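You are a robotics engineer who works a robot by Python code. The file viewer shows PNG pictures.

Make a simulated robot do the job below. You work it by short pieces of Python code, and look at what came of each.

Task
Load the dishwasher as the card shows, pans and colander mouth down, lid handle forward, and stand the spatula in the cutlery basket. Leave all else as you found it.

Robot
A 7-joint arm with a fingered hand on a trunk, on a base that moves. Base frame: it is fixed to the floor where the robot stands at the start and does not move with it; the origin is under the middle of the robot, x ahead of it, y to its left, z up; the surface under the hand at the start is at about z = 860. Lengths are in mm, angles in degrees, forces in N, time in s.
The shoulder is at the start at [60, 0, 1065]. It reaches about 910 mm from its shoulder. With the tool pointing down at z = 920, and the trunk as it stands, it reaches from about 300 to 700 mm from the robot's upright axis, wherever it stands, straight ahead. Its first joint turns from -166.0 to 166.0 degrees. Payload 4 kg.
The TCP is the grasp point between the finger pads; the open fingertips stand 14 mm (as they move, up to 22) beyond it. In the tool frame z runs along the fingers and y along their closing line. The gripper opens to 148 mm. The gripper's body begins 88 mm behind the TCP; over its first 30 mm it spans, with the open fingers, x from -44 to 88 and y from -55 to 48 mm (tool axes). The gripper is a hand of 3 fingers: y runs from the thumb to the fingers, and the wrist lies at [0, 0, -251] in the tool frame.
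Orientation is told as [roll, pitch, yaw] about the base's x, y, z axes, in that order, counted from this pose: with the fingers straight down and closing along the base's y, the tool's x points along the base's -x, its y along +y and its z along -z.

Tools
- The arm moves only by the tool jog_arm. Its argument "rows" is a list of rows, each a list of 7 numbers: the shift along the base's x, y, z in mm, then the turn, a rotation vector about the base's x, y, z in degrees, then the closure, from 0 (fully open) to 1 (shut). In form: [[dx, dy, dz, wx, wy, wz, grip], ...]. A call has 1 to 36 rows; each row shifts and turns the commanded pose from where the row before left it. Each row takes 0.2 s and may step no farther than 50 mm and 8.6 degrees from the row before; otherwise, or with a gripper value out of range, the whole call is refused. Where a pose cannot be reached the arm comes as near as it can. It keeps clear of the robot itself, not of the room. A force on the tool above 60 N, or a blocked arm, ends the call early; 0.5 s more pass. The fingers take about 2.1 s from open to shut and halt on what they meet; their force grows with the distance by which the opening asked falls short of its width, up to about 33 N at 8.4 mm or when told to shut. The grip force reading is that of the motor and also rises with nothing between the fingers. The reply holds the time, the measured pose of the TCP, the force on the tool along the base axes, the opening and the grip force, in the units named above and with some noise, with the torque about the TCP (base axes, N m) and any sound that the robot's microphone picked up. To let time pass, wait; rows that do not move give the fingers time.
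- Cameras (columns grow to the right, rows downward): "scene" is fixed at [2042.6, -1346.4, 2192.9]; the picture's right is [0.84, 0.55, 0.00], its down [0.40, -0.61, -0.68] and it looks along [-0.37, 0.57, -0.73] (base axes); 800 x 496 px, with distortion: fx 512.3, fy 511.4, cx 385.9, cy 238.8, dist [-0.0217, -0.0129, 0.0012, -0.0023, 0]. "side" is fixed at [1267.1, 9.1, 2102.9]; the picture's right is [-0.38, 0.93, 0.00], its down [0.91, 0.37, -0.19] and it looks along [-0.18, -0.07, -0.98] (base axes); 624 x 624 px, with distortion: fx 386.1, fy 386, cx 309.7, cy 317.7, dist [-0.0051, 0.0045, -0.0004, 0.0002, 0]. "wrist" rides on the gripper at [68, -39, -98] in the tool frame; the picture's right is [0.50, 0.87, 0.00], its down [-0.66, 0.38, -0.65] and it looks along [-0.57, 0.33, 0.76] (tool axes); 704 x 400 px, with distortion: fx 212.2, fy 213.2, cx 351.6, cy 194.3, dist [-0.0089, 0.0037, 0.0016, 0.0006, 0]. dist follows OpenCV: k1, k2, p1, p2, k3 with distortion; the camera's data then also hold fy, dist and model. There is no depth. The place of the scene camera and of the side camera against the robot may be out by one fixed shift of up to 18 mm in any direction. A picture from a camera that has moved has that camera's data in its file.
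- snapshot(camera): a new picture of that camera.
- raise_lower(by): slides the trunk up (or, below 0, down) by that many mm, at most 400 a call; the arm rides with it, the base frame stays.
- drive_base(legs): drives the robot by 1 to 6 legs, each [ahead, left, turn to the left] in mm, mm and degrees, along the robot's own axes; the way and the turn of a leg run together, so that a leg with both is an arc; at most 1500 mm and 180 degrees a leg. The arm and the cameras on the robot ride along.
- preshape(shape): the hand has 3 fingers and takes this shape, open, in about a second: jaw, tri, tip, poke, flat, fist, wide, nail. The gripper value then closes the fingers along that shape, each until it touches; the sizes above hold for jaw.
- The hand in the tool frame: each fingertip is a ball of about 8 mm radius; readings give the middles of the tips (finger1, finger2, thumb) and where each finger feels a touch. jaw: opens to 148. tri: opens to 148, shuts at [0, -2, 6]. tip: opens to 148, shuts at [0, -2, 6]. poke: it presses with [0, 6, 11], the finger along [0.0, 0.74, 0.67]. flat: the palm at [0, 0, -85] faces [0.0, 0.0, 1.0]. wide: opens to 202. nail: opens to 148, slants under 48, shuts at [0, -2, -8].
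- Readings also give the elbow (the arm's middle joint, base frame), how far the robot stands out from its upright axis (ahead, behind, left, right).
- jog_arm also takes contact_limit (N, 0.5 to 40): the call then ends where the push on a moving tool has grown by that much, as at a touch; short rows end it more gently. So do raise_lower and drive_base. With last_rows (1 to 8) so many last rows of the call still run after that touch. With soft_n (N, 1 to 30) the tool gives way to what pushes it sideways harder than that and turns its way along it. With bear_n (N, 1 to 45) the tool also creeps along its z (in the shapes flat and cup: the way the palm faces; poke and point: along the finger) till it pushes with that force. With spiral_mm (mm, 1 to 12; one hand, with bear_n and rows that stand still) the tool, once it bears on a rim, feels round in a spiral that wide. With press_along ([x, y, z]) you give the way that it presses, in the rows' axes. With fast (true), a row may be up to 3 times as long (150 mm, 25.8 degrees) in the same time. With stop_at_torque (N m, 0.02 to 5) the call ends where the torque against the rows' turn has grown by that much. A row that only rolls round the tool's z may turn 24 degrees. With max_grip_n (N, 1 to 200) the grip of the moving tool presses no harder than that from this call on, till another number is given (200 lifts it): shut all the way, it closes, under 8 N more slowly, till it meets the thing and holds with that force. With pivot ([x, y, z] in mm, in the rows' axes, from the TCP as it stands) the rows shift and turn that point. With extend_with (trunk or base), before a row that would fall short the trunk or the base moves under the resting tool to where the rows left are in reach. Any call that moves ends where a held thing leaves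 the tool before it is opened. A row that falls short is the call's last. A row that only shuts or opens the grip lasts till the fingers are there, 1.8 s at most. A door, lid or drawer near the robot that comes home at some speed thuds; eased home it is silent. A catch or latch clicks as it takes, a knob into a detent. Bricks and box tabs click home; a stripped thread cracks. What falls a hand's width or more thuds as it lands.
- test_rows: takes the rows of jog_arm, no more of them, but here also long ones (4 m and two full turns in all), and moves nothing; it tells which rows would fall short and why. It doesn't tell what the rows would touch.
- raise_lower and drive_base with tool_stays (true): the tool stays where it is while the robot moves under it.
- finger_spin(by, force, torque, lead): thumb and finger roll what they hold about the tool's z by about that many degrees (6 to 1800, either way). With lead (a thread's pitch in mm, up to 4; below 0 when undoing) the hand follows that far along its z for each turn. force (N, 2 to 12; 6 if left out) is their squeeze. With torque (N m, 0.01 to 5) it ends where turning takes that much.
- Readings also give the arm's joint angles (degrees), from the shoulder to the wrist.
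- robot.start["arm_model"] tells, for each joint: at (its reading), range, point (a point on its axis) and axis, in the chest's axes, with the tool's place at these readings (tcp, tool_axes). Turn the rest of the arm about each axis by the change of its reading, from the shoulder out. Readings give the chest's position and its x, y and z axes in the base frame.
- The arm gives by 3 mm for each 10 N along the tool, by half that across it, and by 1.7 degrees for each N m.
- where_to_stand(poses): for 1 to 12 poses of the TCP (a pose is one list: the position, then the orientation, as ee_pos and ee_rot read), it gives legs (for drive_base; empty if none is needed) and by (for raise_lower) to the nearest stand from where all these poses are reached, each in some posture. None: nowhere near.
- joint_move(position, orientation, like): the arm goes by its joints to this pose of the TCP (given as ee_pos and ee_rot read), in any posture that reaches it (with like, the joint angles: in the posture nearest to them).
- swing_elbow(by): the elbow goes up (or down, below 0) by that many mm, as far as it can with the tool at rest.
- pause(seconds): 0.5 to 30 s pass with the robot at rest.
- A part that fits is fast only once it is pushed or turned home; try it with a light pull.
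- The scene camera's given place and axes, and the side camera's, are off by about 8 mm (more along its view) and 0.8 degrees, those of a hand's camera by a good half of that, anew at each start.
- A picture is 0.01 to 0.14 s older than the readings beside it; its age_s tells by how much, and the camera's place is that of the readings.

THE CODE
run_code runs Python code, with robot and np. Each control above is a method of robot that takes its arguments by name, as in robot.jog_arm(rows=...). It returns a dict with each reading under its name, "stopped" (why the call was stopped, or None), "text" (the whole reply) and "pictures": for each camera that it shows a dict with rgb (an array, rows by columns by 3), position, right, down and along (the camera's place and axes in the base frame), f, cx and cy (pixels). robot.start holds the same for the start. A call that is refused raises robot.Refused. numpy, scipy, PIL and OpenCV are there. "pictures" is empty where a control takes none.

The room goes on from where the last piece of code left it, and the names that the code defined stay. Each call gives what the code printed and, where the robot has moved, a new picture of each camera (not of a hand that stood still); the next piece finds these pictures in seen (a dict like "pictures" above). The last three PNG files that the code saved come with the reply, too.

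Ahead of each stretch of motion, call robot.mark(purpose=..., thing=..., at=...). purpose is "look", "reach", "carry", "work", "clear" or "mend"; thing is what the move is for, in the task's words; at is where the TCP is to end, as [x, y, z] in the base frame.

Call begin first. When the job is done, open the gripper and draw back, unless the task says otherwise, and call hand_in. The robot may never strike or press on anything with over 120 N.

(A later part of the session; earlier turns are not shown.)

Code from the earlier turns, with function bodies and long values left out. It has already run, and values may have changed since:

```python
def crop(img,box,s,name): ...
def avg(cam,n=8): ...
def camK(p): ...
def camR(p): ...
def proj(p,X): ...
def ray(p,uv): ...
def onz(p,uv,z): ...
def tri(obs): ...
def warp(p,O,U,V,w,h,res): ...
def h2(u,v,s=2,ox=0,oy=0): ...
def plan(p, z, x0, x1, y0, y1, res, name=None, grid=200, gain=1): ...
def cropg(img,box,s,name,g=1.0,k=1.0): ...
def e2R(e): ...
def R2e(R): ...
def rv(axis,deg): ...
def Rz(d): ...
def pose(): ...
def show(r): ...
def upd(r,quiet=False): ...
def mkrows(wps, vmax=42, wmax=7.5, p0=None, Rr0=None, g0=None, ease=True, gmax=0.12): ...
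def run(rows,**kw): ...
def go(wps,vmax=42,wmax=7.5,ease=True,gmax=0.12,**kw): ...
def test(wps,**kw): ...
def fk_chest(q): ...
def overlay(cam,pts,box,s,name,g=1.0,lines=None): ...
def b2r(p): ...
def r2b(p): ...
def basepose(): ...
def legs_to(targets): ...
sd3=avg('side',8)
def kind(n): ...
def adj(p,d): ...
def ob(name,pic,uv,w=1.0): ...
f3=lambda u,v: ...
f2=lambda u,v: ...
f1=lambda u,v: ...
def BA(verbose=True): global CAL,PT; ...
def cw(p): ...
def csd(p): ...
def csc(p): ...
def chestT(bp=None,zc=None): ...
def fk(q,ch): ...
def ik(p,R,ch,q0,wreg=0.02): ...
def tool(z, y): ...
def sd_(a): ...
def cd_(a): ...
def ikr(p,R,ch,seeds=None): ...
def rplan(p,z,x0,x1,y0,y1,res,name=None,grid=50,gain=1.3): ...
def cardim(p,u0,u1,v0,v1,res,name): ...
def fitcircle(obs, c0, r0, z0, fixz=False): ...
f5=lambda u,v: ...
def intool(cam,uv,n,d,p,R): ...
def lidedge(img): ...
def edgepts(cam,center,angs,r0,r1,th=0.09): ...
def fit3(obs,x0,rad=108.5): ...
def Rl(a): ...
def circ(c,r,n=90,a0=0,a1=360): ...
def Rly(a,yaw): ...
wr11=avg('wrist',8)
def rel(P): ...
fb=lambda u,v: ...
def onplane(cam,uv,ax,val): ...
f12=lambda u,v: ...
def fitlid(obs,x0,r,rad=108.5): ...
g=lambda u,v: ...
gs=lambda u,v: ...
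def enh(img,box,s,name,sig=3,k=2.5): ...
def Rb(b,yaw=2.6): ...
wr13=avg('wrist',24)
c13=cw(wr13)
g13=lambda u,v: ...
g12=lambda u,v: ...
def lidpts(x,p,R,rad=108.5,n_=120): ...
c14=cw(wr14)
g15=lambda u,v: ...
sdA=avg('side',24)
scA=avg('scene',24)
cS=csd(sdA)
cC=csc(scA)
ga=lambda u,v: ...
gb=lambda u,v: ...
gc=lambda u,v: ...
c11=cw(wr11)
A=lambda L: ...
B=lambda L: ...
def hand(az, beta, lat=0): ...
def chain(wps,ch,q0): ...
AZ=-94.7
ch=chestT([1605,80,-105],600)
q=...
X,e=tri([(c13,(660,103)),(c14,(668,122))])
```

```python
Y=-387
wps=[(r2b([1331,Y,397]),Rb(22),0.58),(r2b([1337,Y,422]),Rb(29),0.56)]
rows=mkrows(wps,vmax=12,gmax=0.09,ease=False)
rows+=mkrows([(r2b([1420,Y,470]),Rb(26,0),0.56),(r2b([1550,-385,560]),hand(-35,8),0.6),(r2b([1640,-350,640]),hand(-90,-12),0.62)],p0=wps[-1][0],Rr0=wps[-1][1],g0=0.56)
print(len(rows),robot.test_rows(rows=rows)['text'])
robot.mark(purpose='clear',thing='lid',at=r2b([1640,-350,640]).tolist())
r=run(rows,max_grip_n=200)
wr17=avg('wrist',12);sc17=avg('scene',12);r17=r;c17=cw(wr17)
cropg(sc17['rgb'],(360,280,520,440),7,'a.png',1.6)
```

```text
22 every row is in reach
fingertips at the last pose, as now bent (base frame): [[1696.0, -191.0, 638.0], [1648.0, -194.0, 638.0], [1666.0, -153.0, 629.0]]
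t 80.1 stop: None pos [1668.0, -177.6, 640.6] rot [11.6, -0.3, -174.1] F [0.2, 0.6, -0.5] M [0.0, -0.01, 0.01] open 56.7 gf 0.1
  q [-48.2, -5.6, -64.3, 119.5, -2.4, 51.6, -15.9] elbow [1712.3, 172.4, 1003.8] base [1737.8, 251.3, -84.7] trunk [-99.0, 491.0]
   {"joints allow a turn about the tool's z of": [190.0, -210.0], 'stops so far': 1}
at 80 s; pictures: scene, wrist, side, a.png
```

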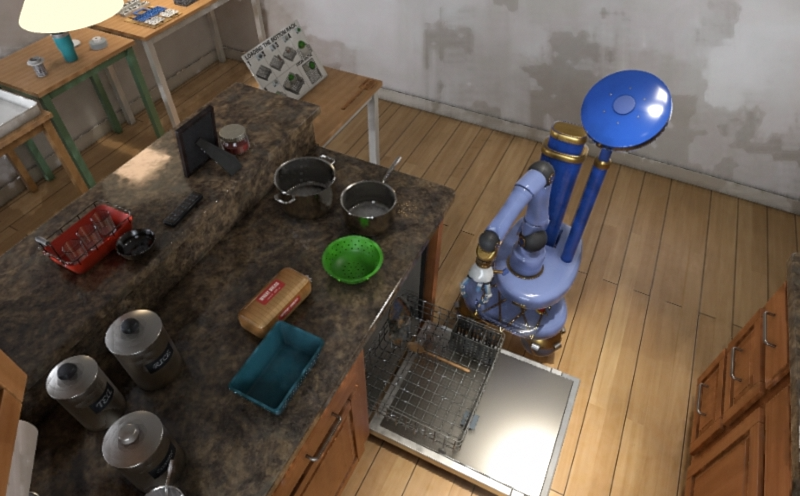

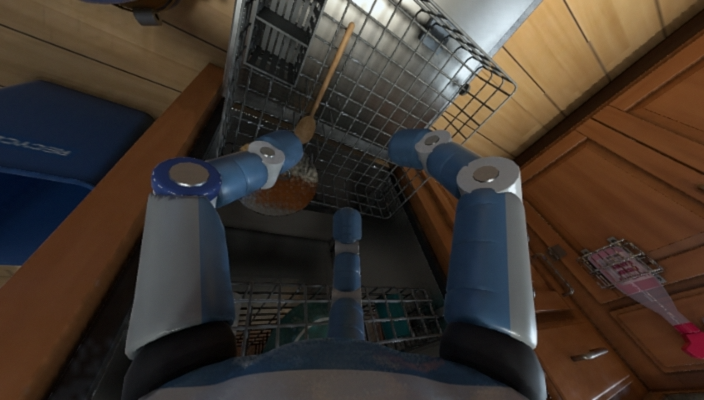

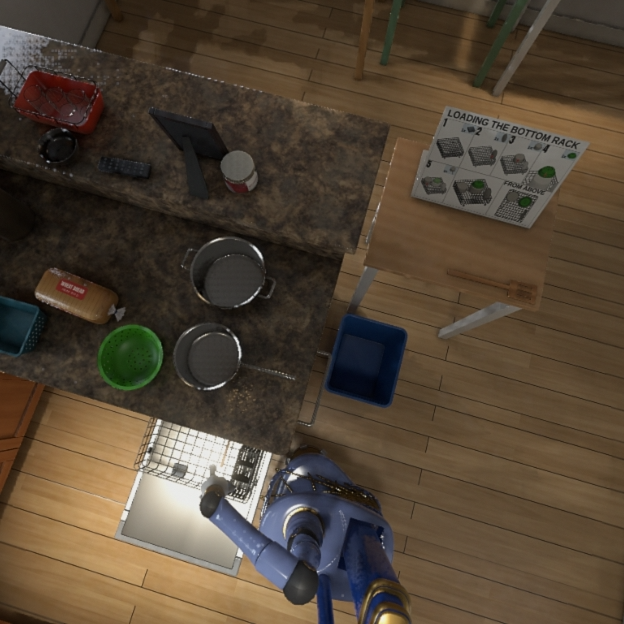

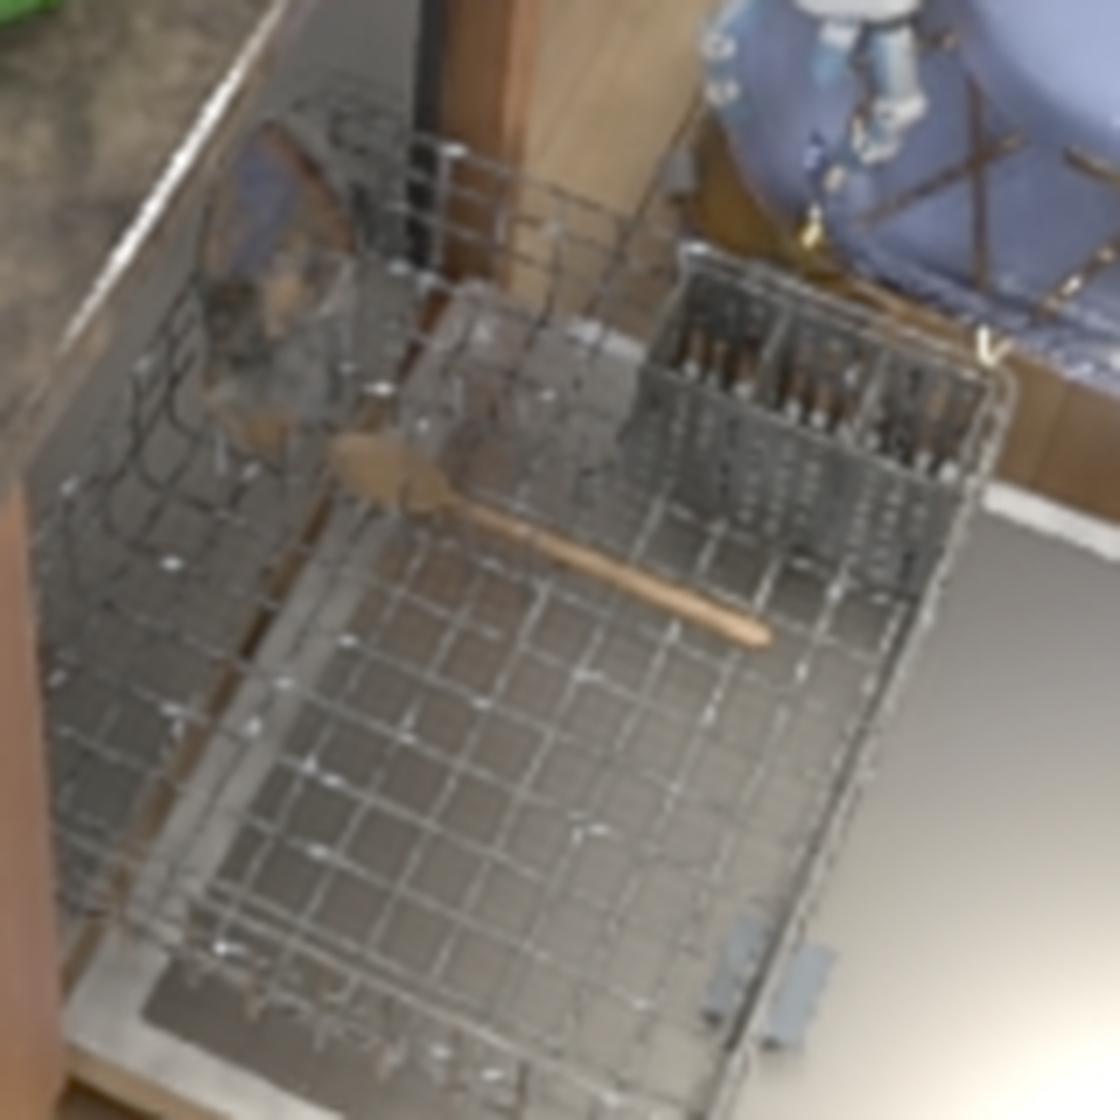

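```python
pre=np.array([1005,-250,1052.])
robot.mark(purpose='reach',thing='pot',at=r2b(pre).tolist())
r=upd(robot.raise_lower(by=400),True); r=upd(robot.raise_lower(by=88))
L=legs_to([[1642,80,-90.5]]);print(L)
r=upd(robot.drive_base(legs=L)); print(basepose())
wr18=avg('wrist',12);r18=r;c18=cw(wr18)
cropg(wr18['rgb'],(0,0,704,400),2,'a.png',1.5)
```

```text
t 87.0 stop: None pos [1669.6, -177.2, 1127.8] rot [11.6, -0.3, -174.0] F [0.2, 0.3, -0.4] M [0.01, -0.02, 0.01] open 56.7 gf 0.0
  q [-51.1, -6.3, -66.8, 119.7, -3.4, 51.5, -15.0] elbow [1708.1, 175.9, 1490.5] base [1737.8, 251.3, -84.7] trunk [-587.0, 3.0]
   {'stops so far': 1}
[[np.float64(-12.5), np.float64(-113.2), np.float64(0.28)]]
t 88.8 stop: None pos [1556.5, -176.3, 1128.5] rot [11.7, -0.3, -173.7] F [-0.7, -0.4, -0.5] M [0.02, 0.05, -0.01] open 56.7 gf 0.2
  q [-51.1, -6.3, -66.7, 119.7, -3.4, 51.6, -15.0] elbow [1593.6, 178.4, 1488.3] base [1625.7, 251.4, -84.5] trunk [-588.0, 2.0]
   {'stops so far': 1}
[1642.46553498   80.05414665  -90.41027664]
at 89 s; pictures: scene, wrist, side, a.png
```

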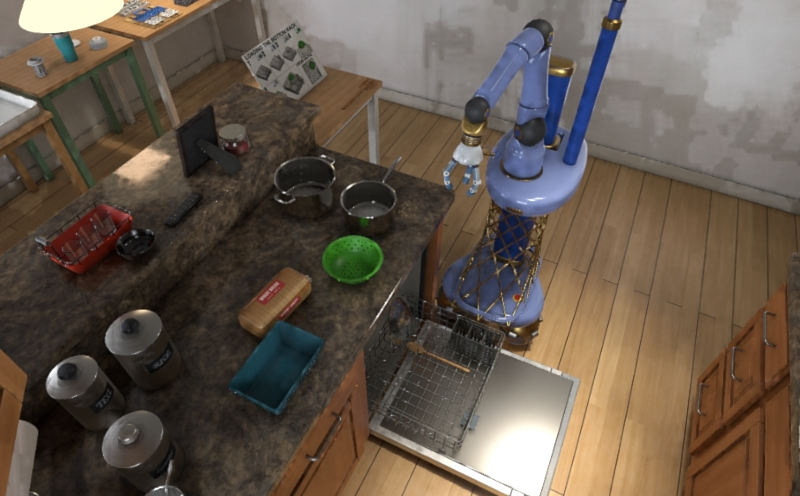

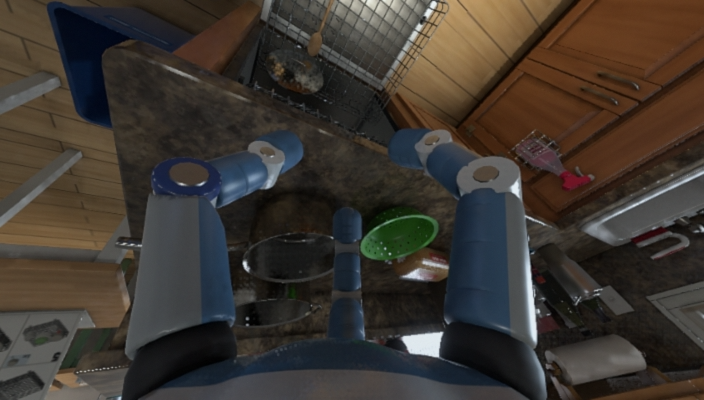

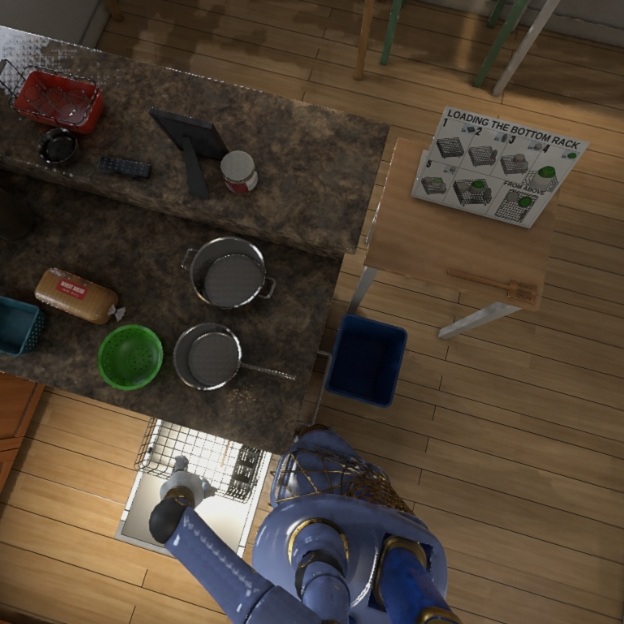

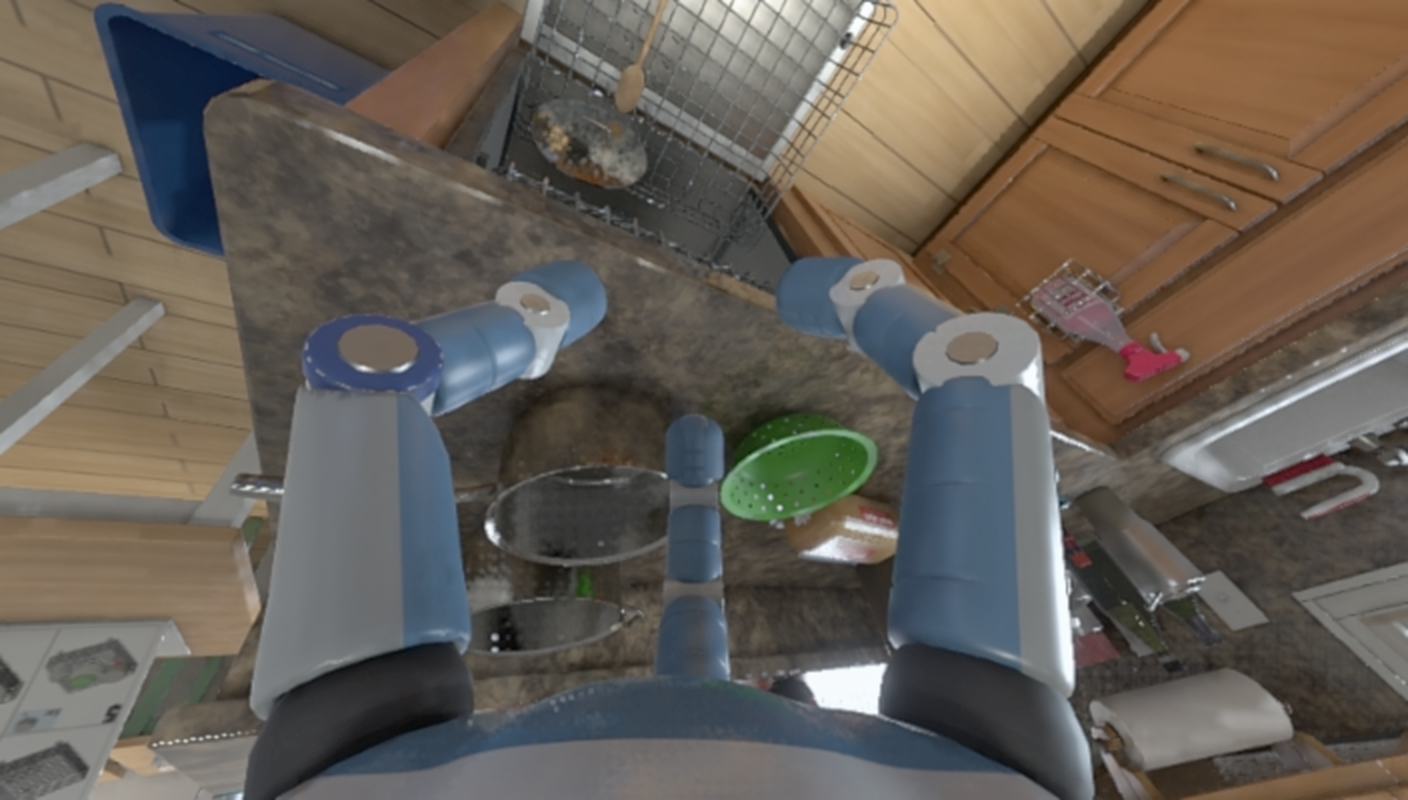

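```python
Rq=hand(AZ,-70);zq=b2r(Rq[:,2]);yq=b2r(Rq[:,1])
pbar=np.array([1000.5,-304,1024.])
pre=pbar+6*yq+6*zq-60*zq;print(pre)
wps=[(r2b([1260,-280,1135]),hand(AZ,-42),0.66),(r2b([1080,-245,1095]),hand(AZ,-63),0.72),(r2b(pre),Rq,0.76)]
test(wps)
robot.mark(purpose='reach',thing='pot',at=r2b(pre).tolist())
r=go(wps)
wr19=avg('wrist',16);sd19=avg('side',12);sc19=avg('scene',12);r19=r;c19=cw(wr19)
p,R=pose();tips=p+np.array(r['fingertips'])@R.T;print(b2r(tips))
rad=np.array([sd_(4.7),cd_(4.7),0]);tan=np.array([cd_(4.7),-sd_(4.7),0])
def loop(b): return r2b([b-36*rad-30*tan,b-4*rad-30*tan,b-26*tan,b+26*tan,b-4*rad+30*tan,b-36*rad+30*tan])
overlay(c19,None,(230,30,490,250),5,'a.png',1.8,lines=[loop(pbar),circ([987,-437,1035],108)])
overlay(csd(sd19),tips,(240,250,340,330),12,'b.png',1.7,lines=[loop(pbar)])
overlay(csc(sc19),tips,(300,125,380,185),14,'c.png',1.7,lines=[loop(pbar)]);
```

```text
[1004.48969092 -255.47244928 1048.10724346]
15 rows
every row is in reach
fingertips at the last pose, as now bent (base frame): [[1059.0, -160.0, 1063.0], [995.0, -162.0, 1063.0], [1026.0, -142.0, 1012.0]]
t 92.2 stop: None pos [1025.5, -145.2, 1051.6] rot [70.1, -0.1, -178.8] F [2.1, 8.5, 10.6] M [0.18, -0.02, -0.01] open 33.3 gf 0.0
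  q [-69.1, -81.8, -110.2, 54.5, 2.0, 53.9, -89.6] elbow [1299.7, 244.0, 1189.8] base [1626.1, 251.6, -84.6] trunk [-588.0, 2.0]
   {'touch': [None, None, [-0.9, -20.5, 5.8]], "joints allow a turn about the tool's z of": [280.0, -80.0], 'stops so far': 1}
[[1025.98602153 -263.69260212 1062.30687857]
 [ 982.15382594 -259.84112106 1061.91352967]
 [1005.66038942 -247.08711028 1037.19639629]]
at 92 s; pictures: scene, wrist, side, a.png, b.png, c.png
```

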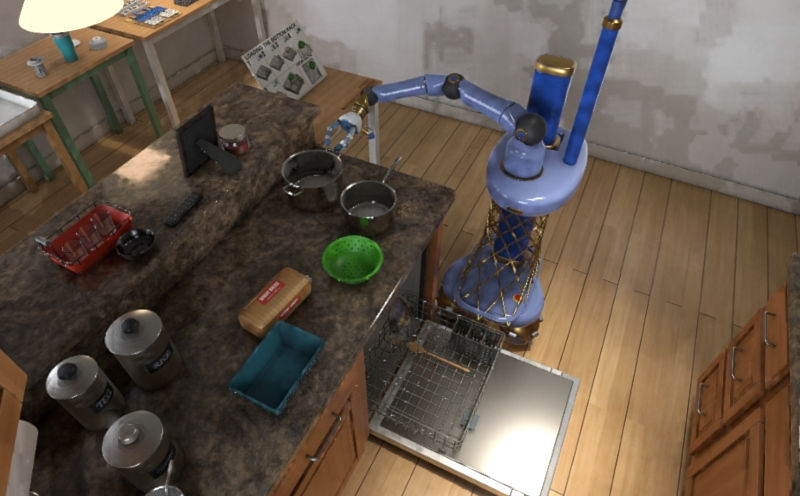

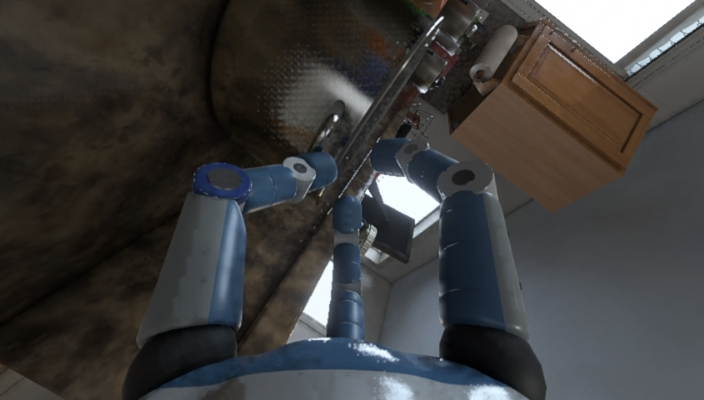

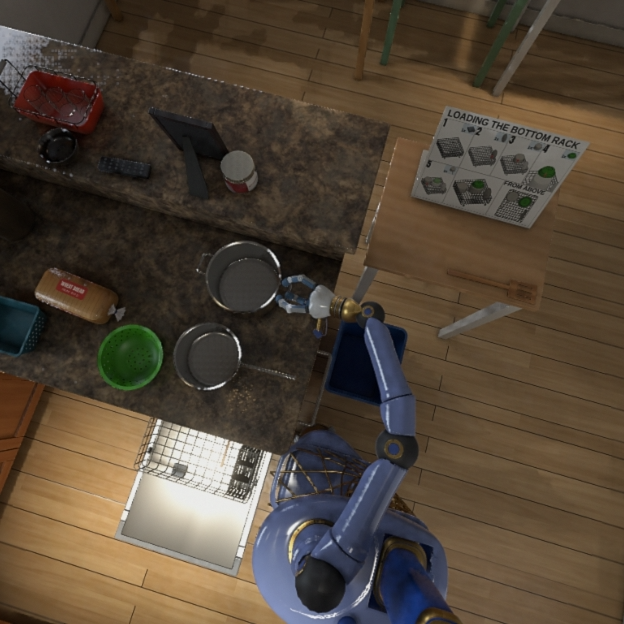

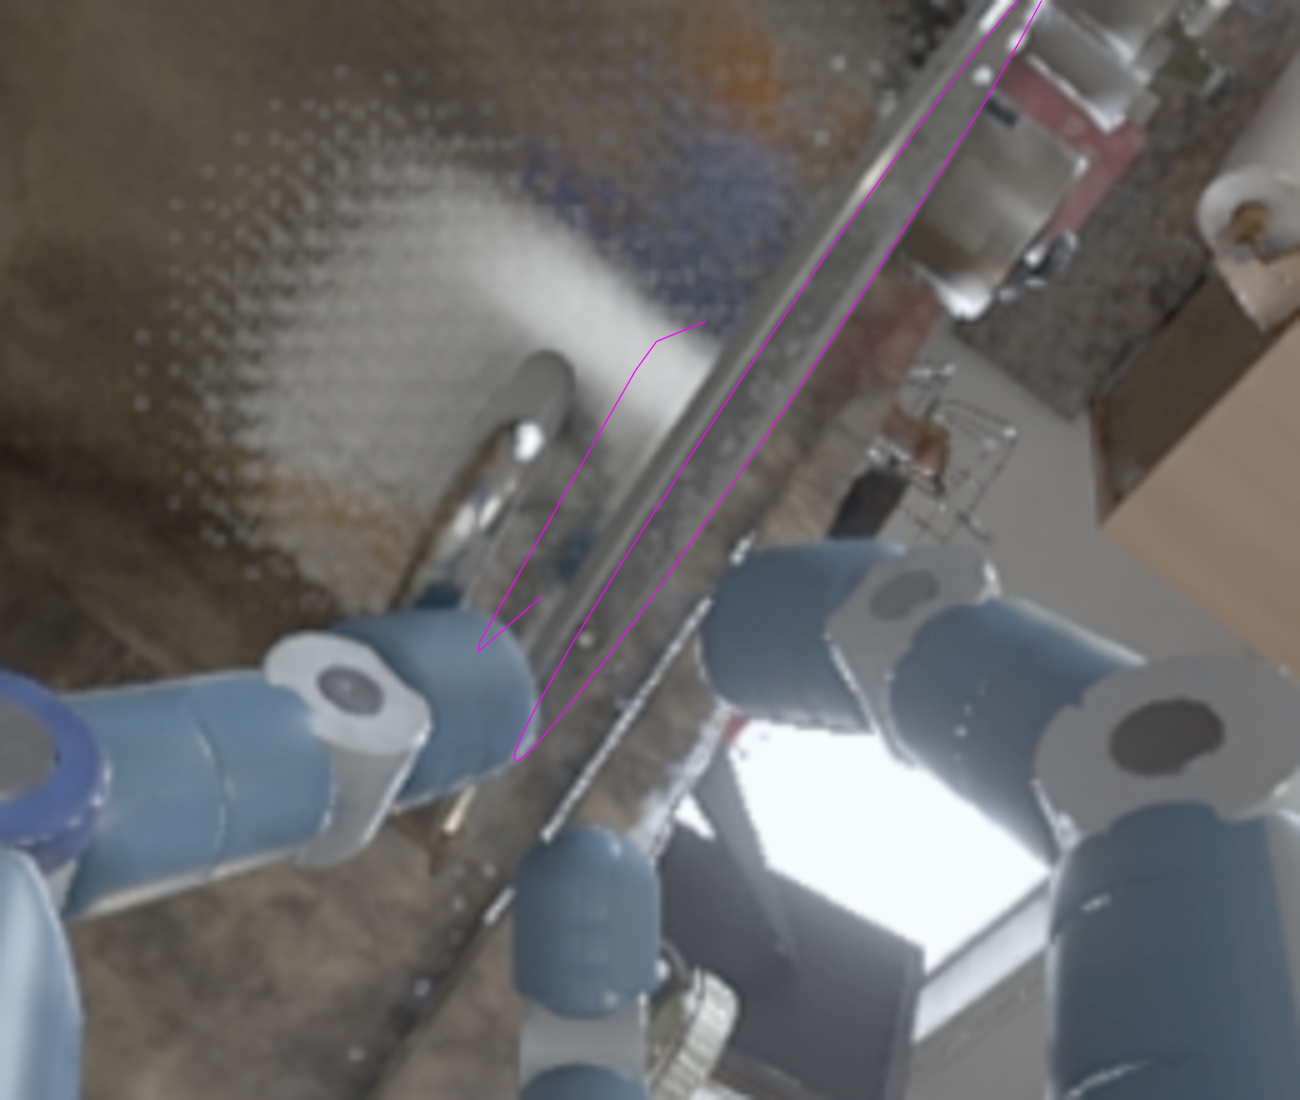

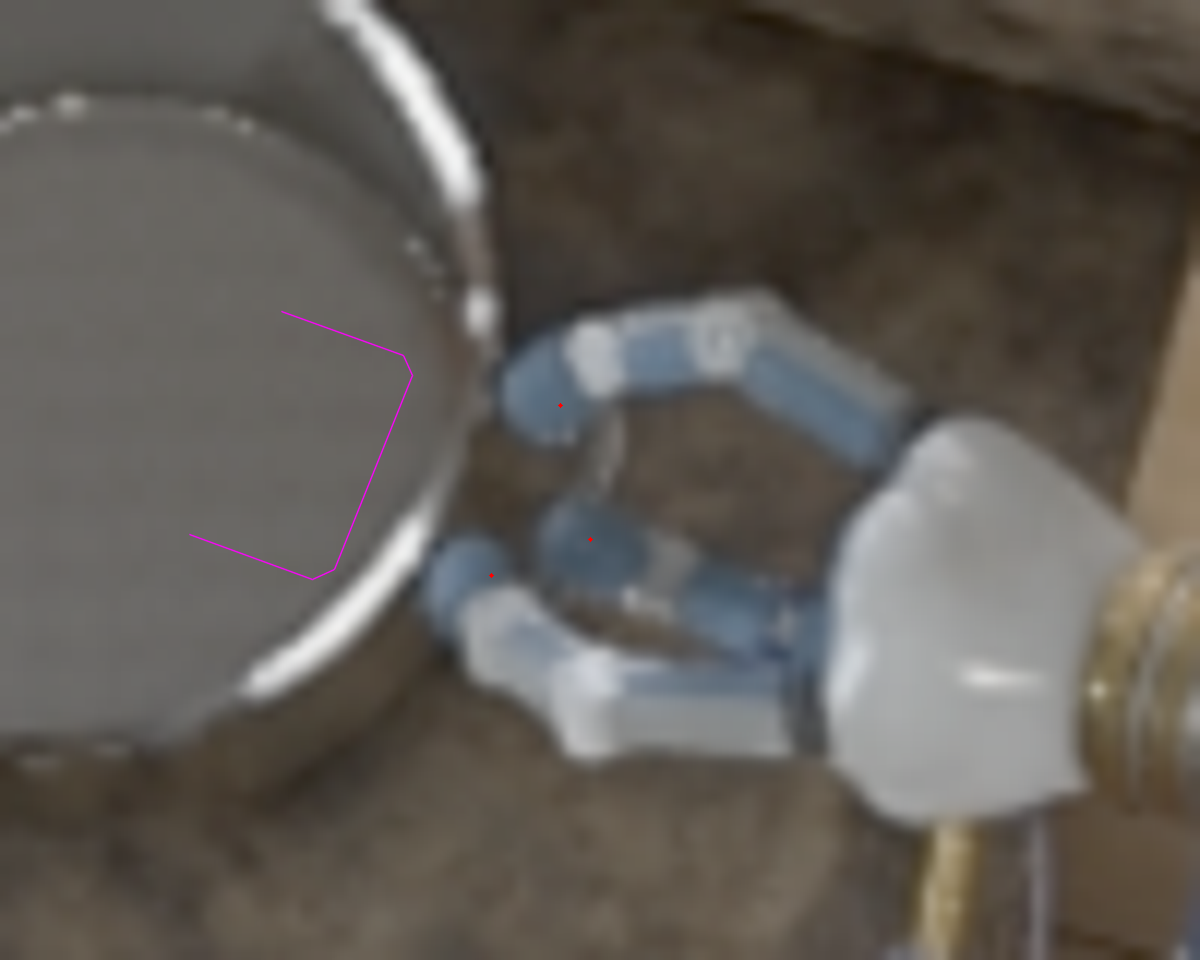

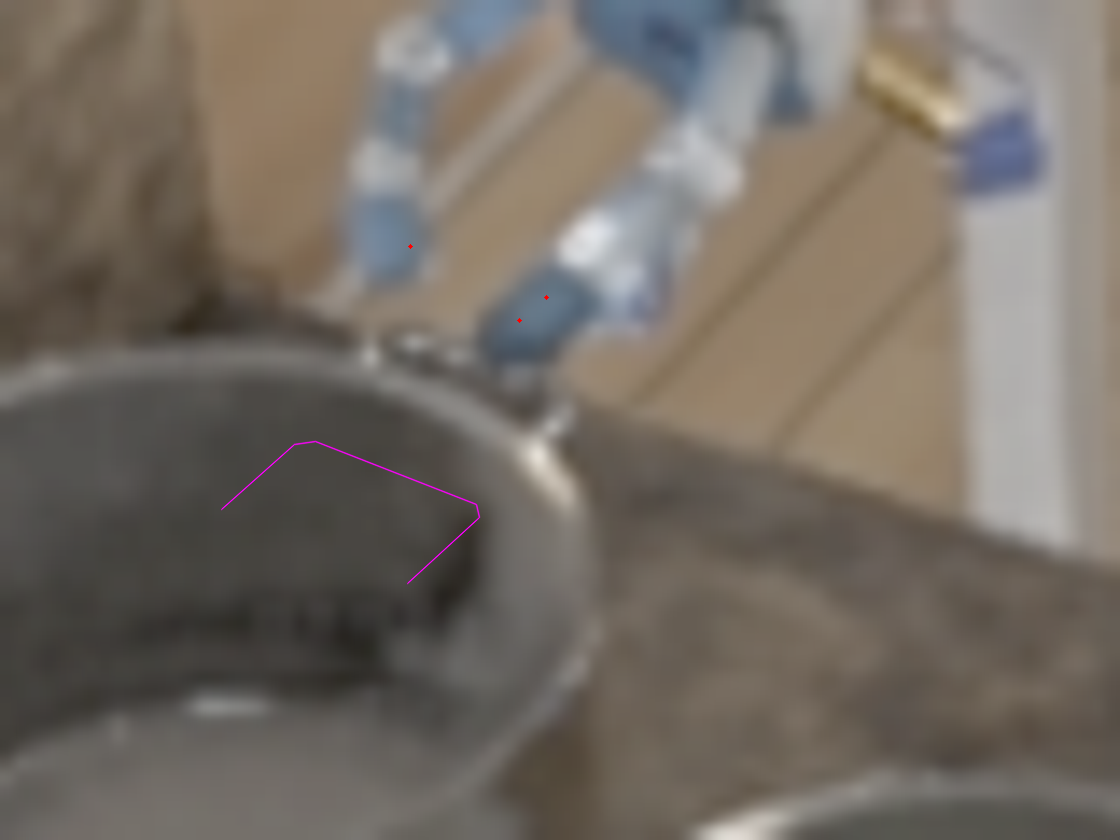

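```python
print(r19['text'])
cS=csd(sd19);cC=csc(sc19)
cropg(sd19['rgb'],(165,225,325,400),7,'a.png',1.7);cropg(sc19['rgb'],(262,125,412,245),8,'b.png',1.8)
d=np.dstack([sdA['rgb'][...,1],sd19['rgb'][...,1],sd19['rgb'][...,1]]);cropg(d,(0,80,400,480),3,'c.png',1.6)
```

```text
time_s: 92.2
ee_pos: [1025.5, -145.2, 1051.6]
ee_rot: [70.1, -0.1, -178.8]
wrist_force: [2.1, 8.5, 10.6]
moment: [0.18, -0.02, -0.01]
opening: 33.3
grip_force: 0.0
shape: jaw
fingertips: [[22.2, 13.6, 6.0], [-21.8, 13.1, 6.0], [0.6, -15.1, 0.6]]
touch: [-, -, [-0.9, -20.5, 5.8]]
joint angles: [-69.1, -81.8, -110.2, 54.5, 2.0, 53.9, -89.6]
elbow: [1299.7, 244.0, 1189.8]
joints allow a turn about the tool's z of: [280.0, -80.0]
trunk travel left (down, up): [-588.0, 2.0]
robot x, y, heading: [1626.1, 251.6, -84.6]
stands out: [361.0, 329.0, 313.0, 695.0]
chest position: [1626.9, 253.6, 1151.8]
chest axes: [[0.0967, -0.9953, 0.0012], [0.9953, 0.0967, -0.0008], [0.0007, 0.0013, 1.0]]
stops so far: 1
at 92 s; pictures: a.png, b.png, c.png
```

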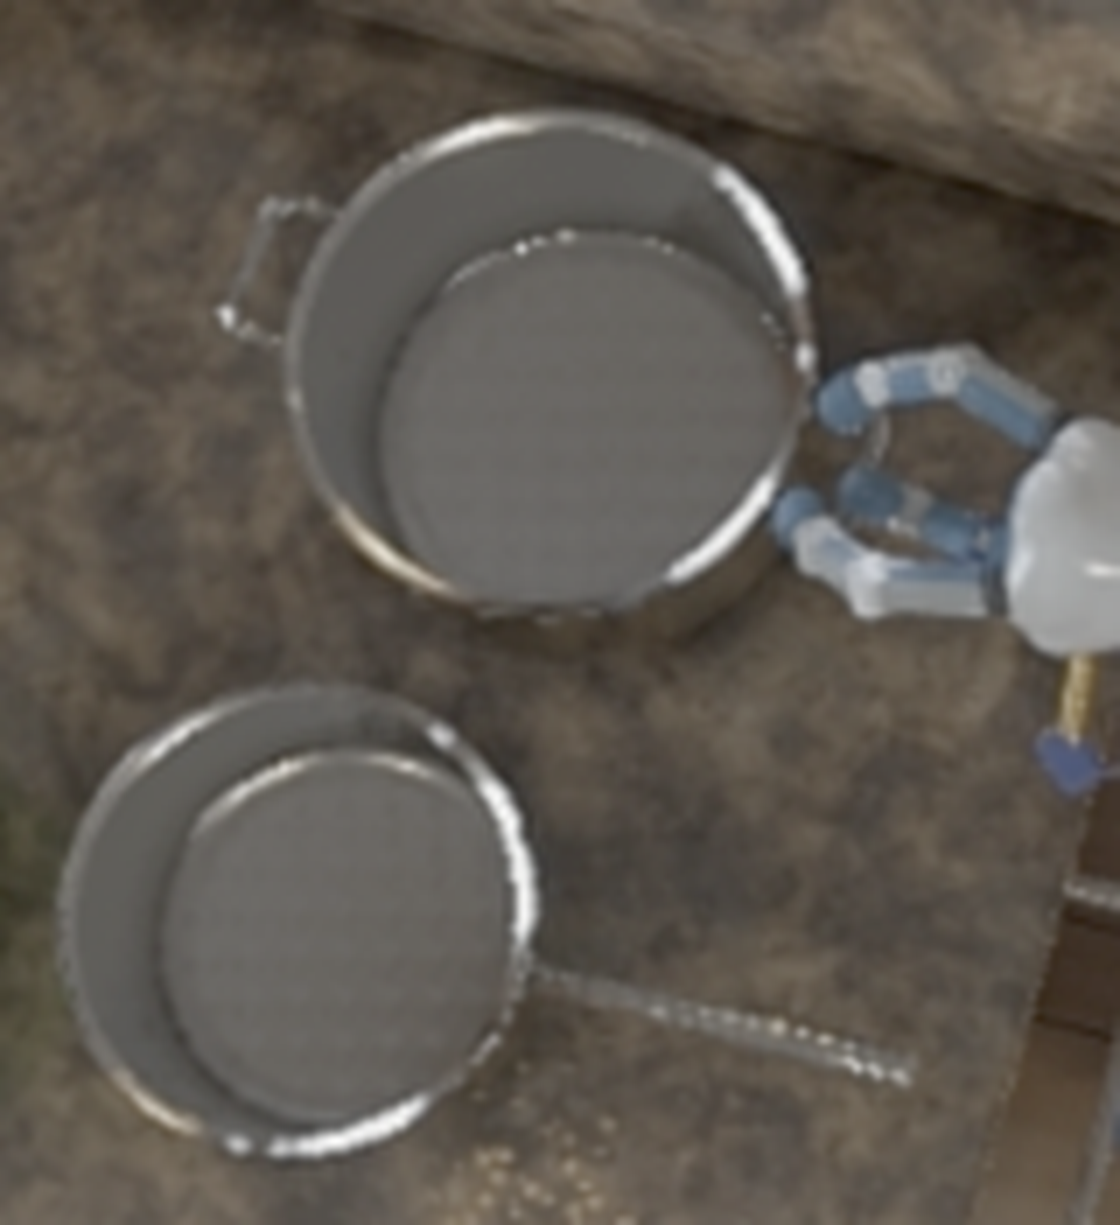

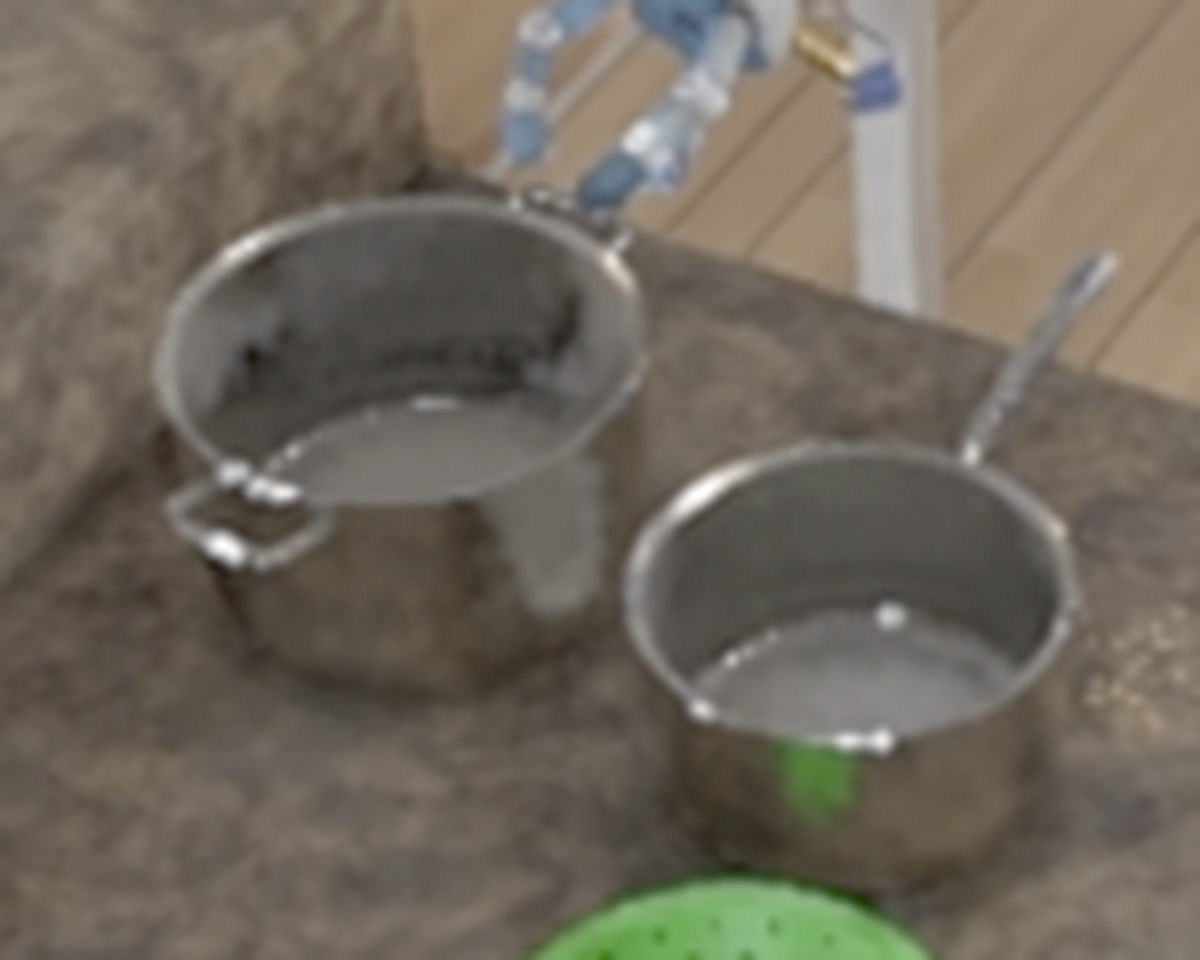

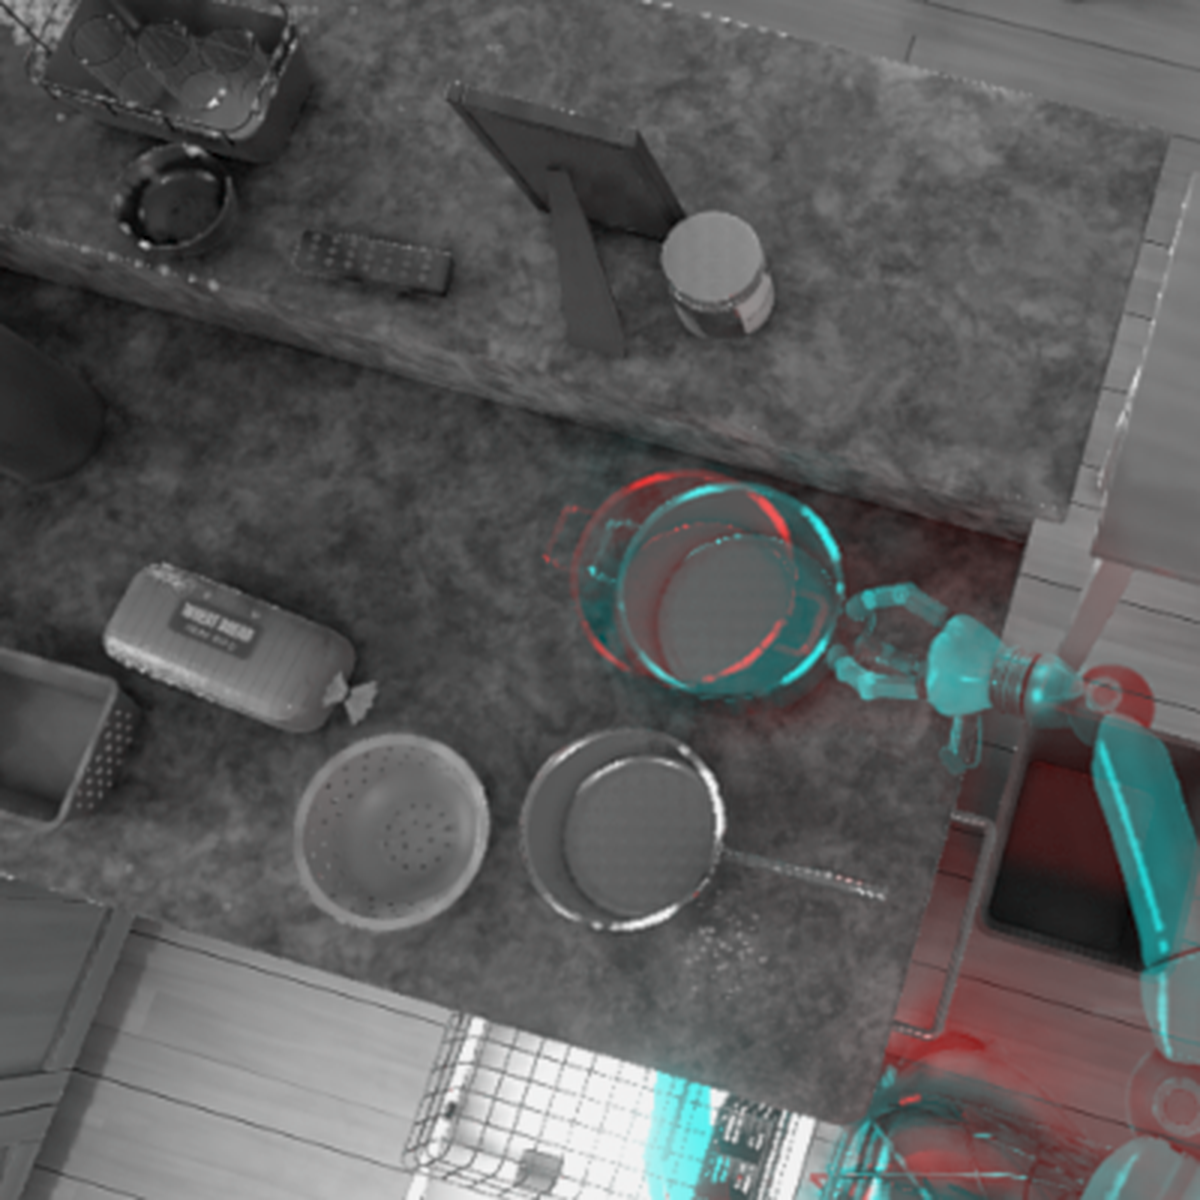

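```python
ga=lambda u,v:h2(u,v,7,165,225); gb=lambda u,v:h2(u,v,8,262,125)
print('pot rim',fitcircle([(cS,A([(286,370),(335,212),(440,132),(560,108),(720,165),(816,350),(770,510),(680,585),(560,620),(410,585),(330,510)])),(cC,B([(156,370),(215,262),(320,208),(430,195),(560,218),(632,280),(648,345),(600,430),(490,492),(370,503),(260,490),(185,440)]))],(988,-387),107,1033))
for nm,a,b in [('far h back',(270,208),(172,518)),('far h front',(226,315),(258,562))]:
    X,e=tri([(cS,ga(*a)),(cC,gb(*b))]);print(nm,b2r(X).round(1),e)
g19=lambda u,v:h2(u,v,5,230,30)
print('near bar side cam',onplane(cS,ga(882,440),2,1025))
print('near bar wrist',[onplane(c19,g19(*q),1,Y).tolist() for q,Y in [((510,445),-256),((430,560),-254)]],'leg root',onplane(c19,g19(545,380),1,-290))
print('rim wrist',[onplane(c19,g19(*q),1,Y).tolist() for q,Y in [((690,425),-286),((580,600),-279)]])
print('base edge',[onplane(c19,q,2,912).tolist() for q in [(211,50),(213,100),(222,125),(222,15)]])
```

```text
pot rim (array([ 987.9, -389.3,  110.2, 1037.6]), np.float64(1.12))
far h back [ 955.4 -525.2 1028.8] [1.1, 1.1]
far h front [1003.3 -529.5 1025.6] [0.0, 0.0]
near bar side cam [ 981. -249. 1025.]
near bar wrist [[1030.0, -256.0, 1025.0], [1014.0, -254.0, 1023.0]] leg root [1024. -290. 1017.]
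rim wrist [[1032.0, -286.0, 1037.0], [1006.0, -279.0, 1038.0]]
base edge [[998.0, -295.0, 912.0], [956.0, -300.0, 912.0], [924.0, -314.0, 912.0], [1022.0, -303.0, 912.0]]
at 92 s; pictures: none, as the robot has not moved
```

```python
pbar=np.array([1001,-253.5,1024.5])
gp=pbar+6*yq+7*zq;print(gp)
p,R=pose();pr=b2r(p)
robot.mark(purpose='mend',thing='pot',at=r2b(gp).tolist())
wps=[(r2b(pr+[0,16,1]),Rq,0.78),(r2b(gp-32*zq),Rq,0.79)]
rows=mkrows(wps,vmax=14,ease=False)+mkrows([(r2b(gp),Rq,0.79)],vmax=12,p0=wps[-1][0],Rr0=Rq,g0=0.79,ease=False)
print(robot.test_rows(rows=rows)['text'])
r=run(rows);print(b2r(r['ee_pos']),r['fingertips'])
wr20=avg('wrist',12);sd20=avg('side',8);r20=r;c20=cw(wr20)
p,R=pose();tips=p+np.array(r['fingertips'])@R.T
overlay(c20,None,(230,30,490,250),5,'a.png',1.8,lines=[loop(pbar)])
overlay(csd(sd20),tips,(240,250,340,330),12,'b.png',1.7,lines=[loop(pbar)]);
```

```text
[1000.29287319 -262.10094996 1027.74401472]
every row is in reach
fingertips at the last pose, as now bent (base frame): [[1045.0, -169.0, 1035.0], [1001.0, -171.0, 1035.0], [1023.0, -156.0, 1010.0]]
t 93.9 stop: None pos [1022.8, -157.0, 1024.9] rot [70.0, 0.0, -178.7] F [-0.3, 3.0, 0.8] M [-0.02, 0.0, -0.02] open 32.5 gf 0.1
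  q [-72.3, -82.3, -116.1, 51.9, 8.9, 53.6, -94.5] elbow [1295.1, 229.2, 1179.9] base [1626.0, 251.5, -84.5] trunk [-588.0, 2.0]
   {'touch': [[16.7, 14.9, 14.9], [-17.0, 13.8, 14.6], None], "joints allow a turn about the tool's z of": [280.0, -80.0], 'stops so far': 1}
[1000.78602585 -263.0516498  1024.9       ] [[19.7, 12.5, 5.7], [-20.0, 11.2, 5.5], [-0.3, -23.7, 6.5]]
at 94 s; pictures: scene, wrist, side, a.png, b.png
```

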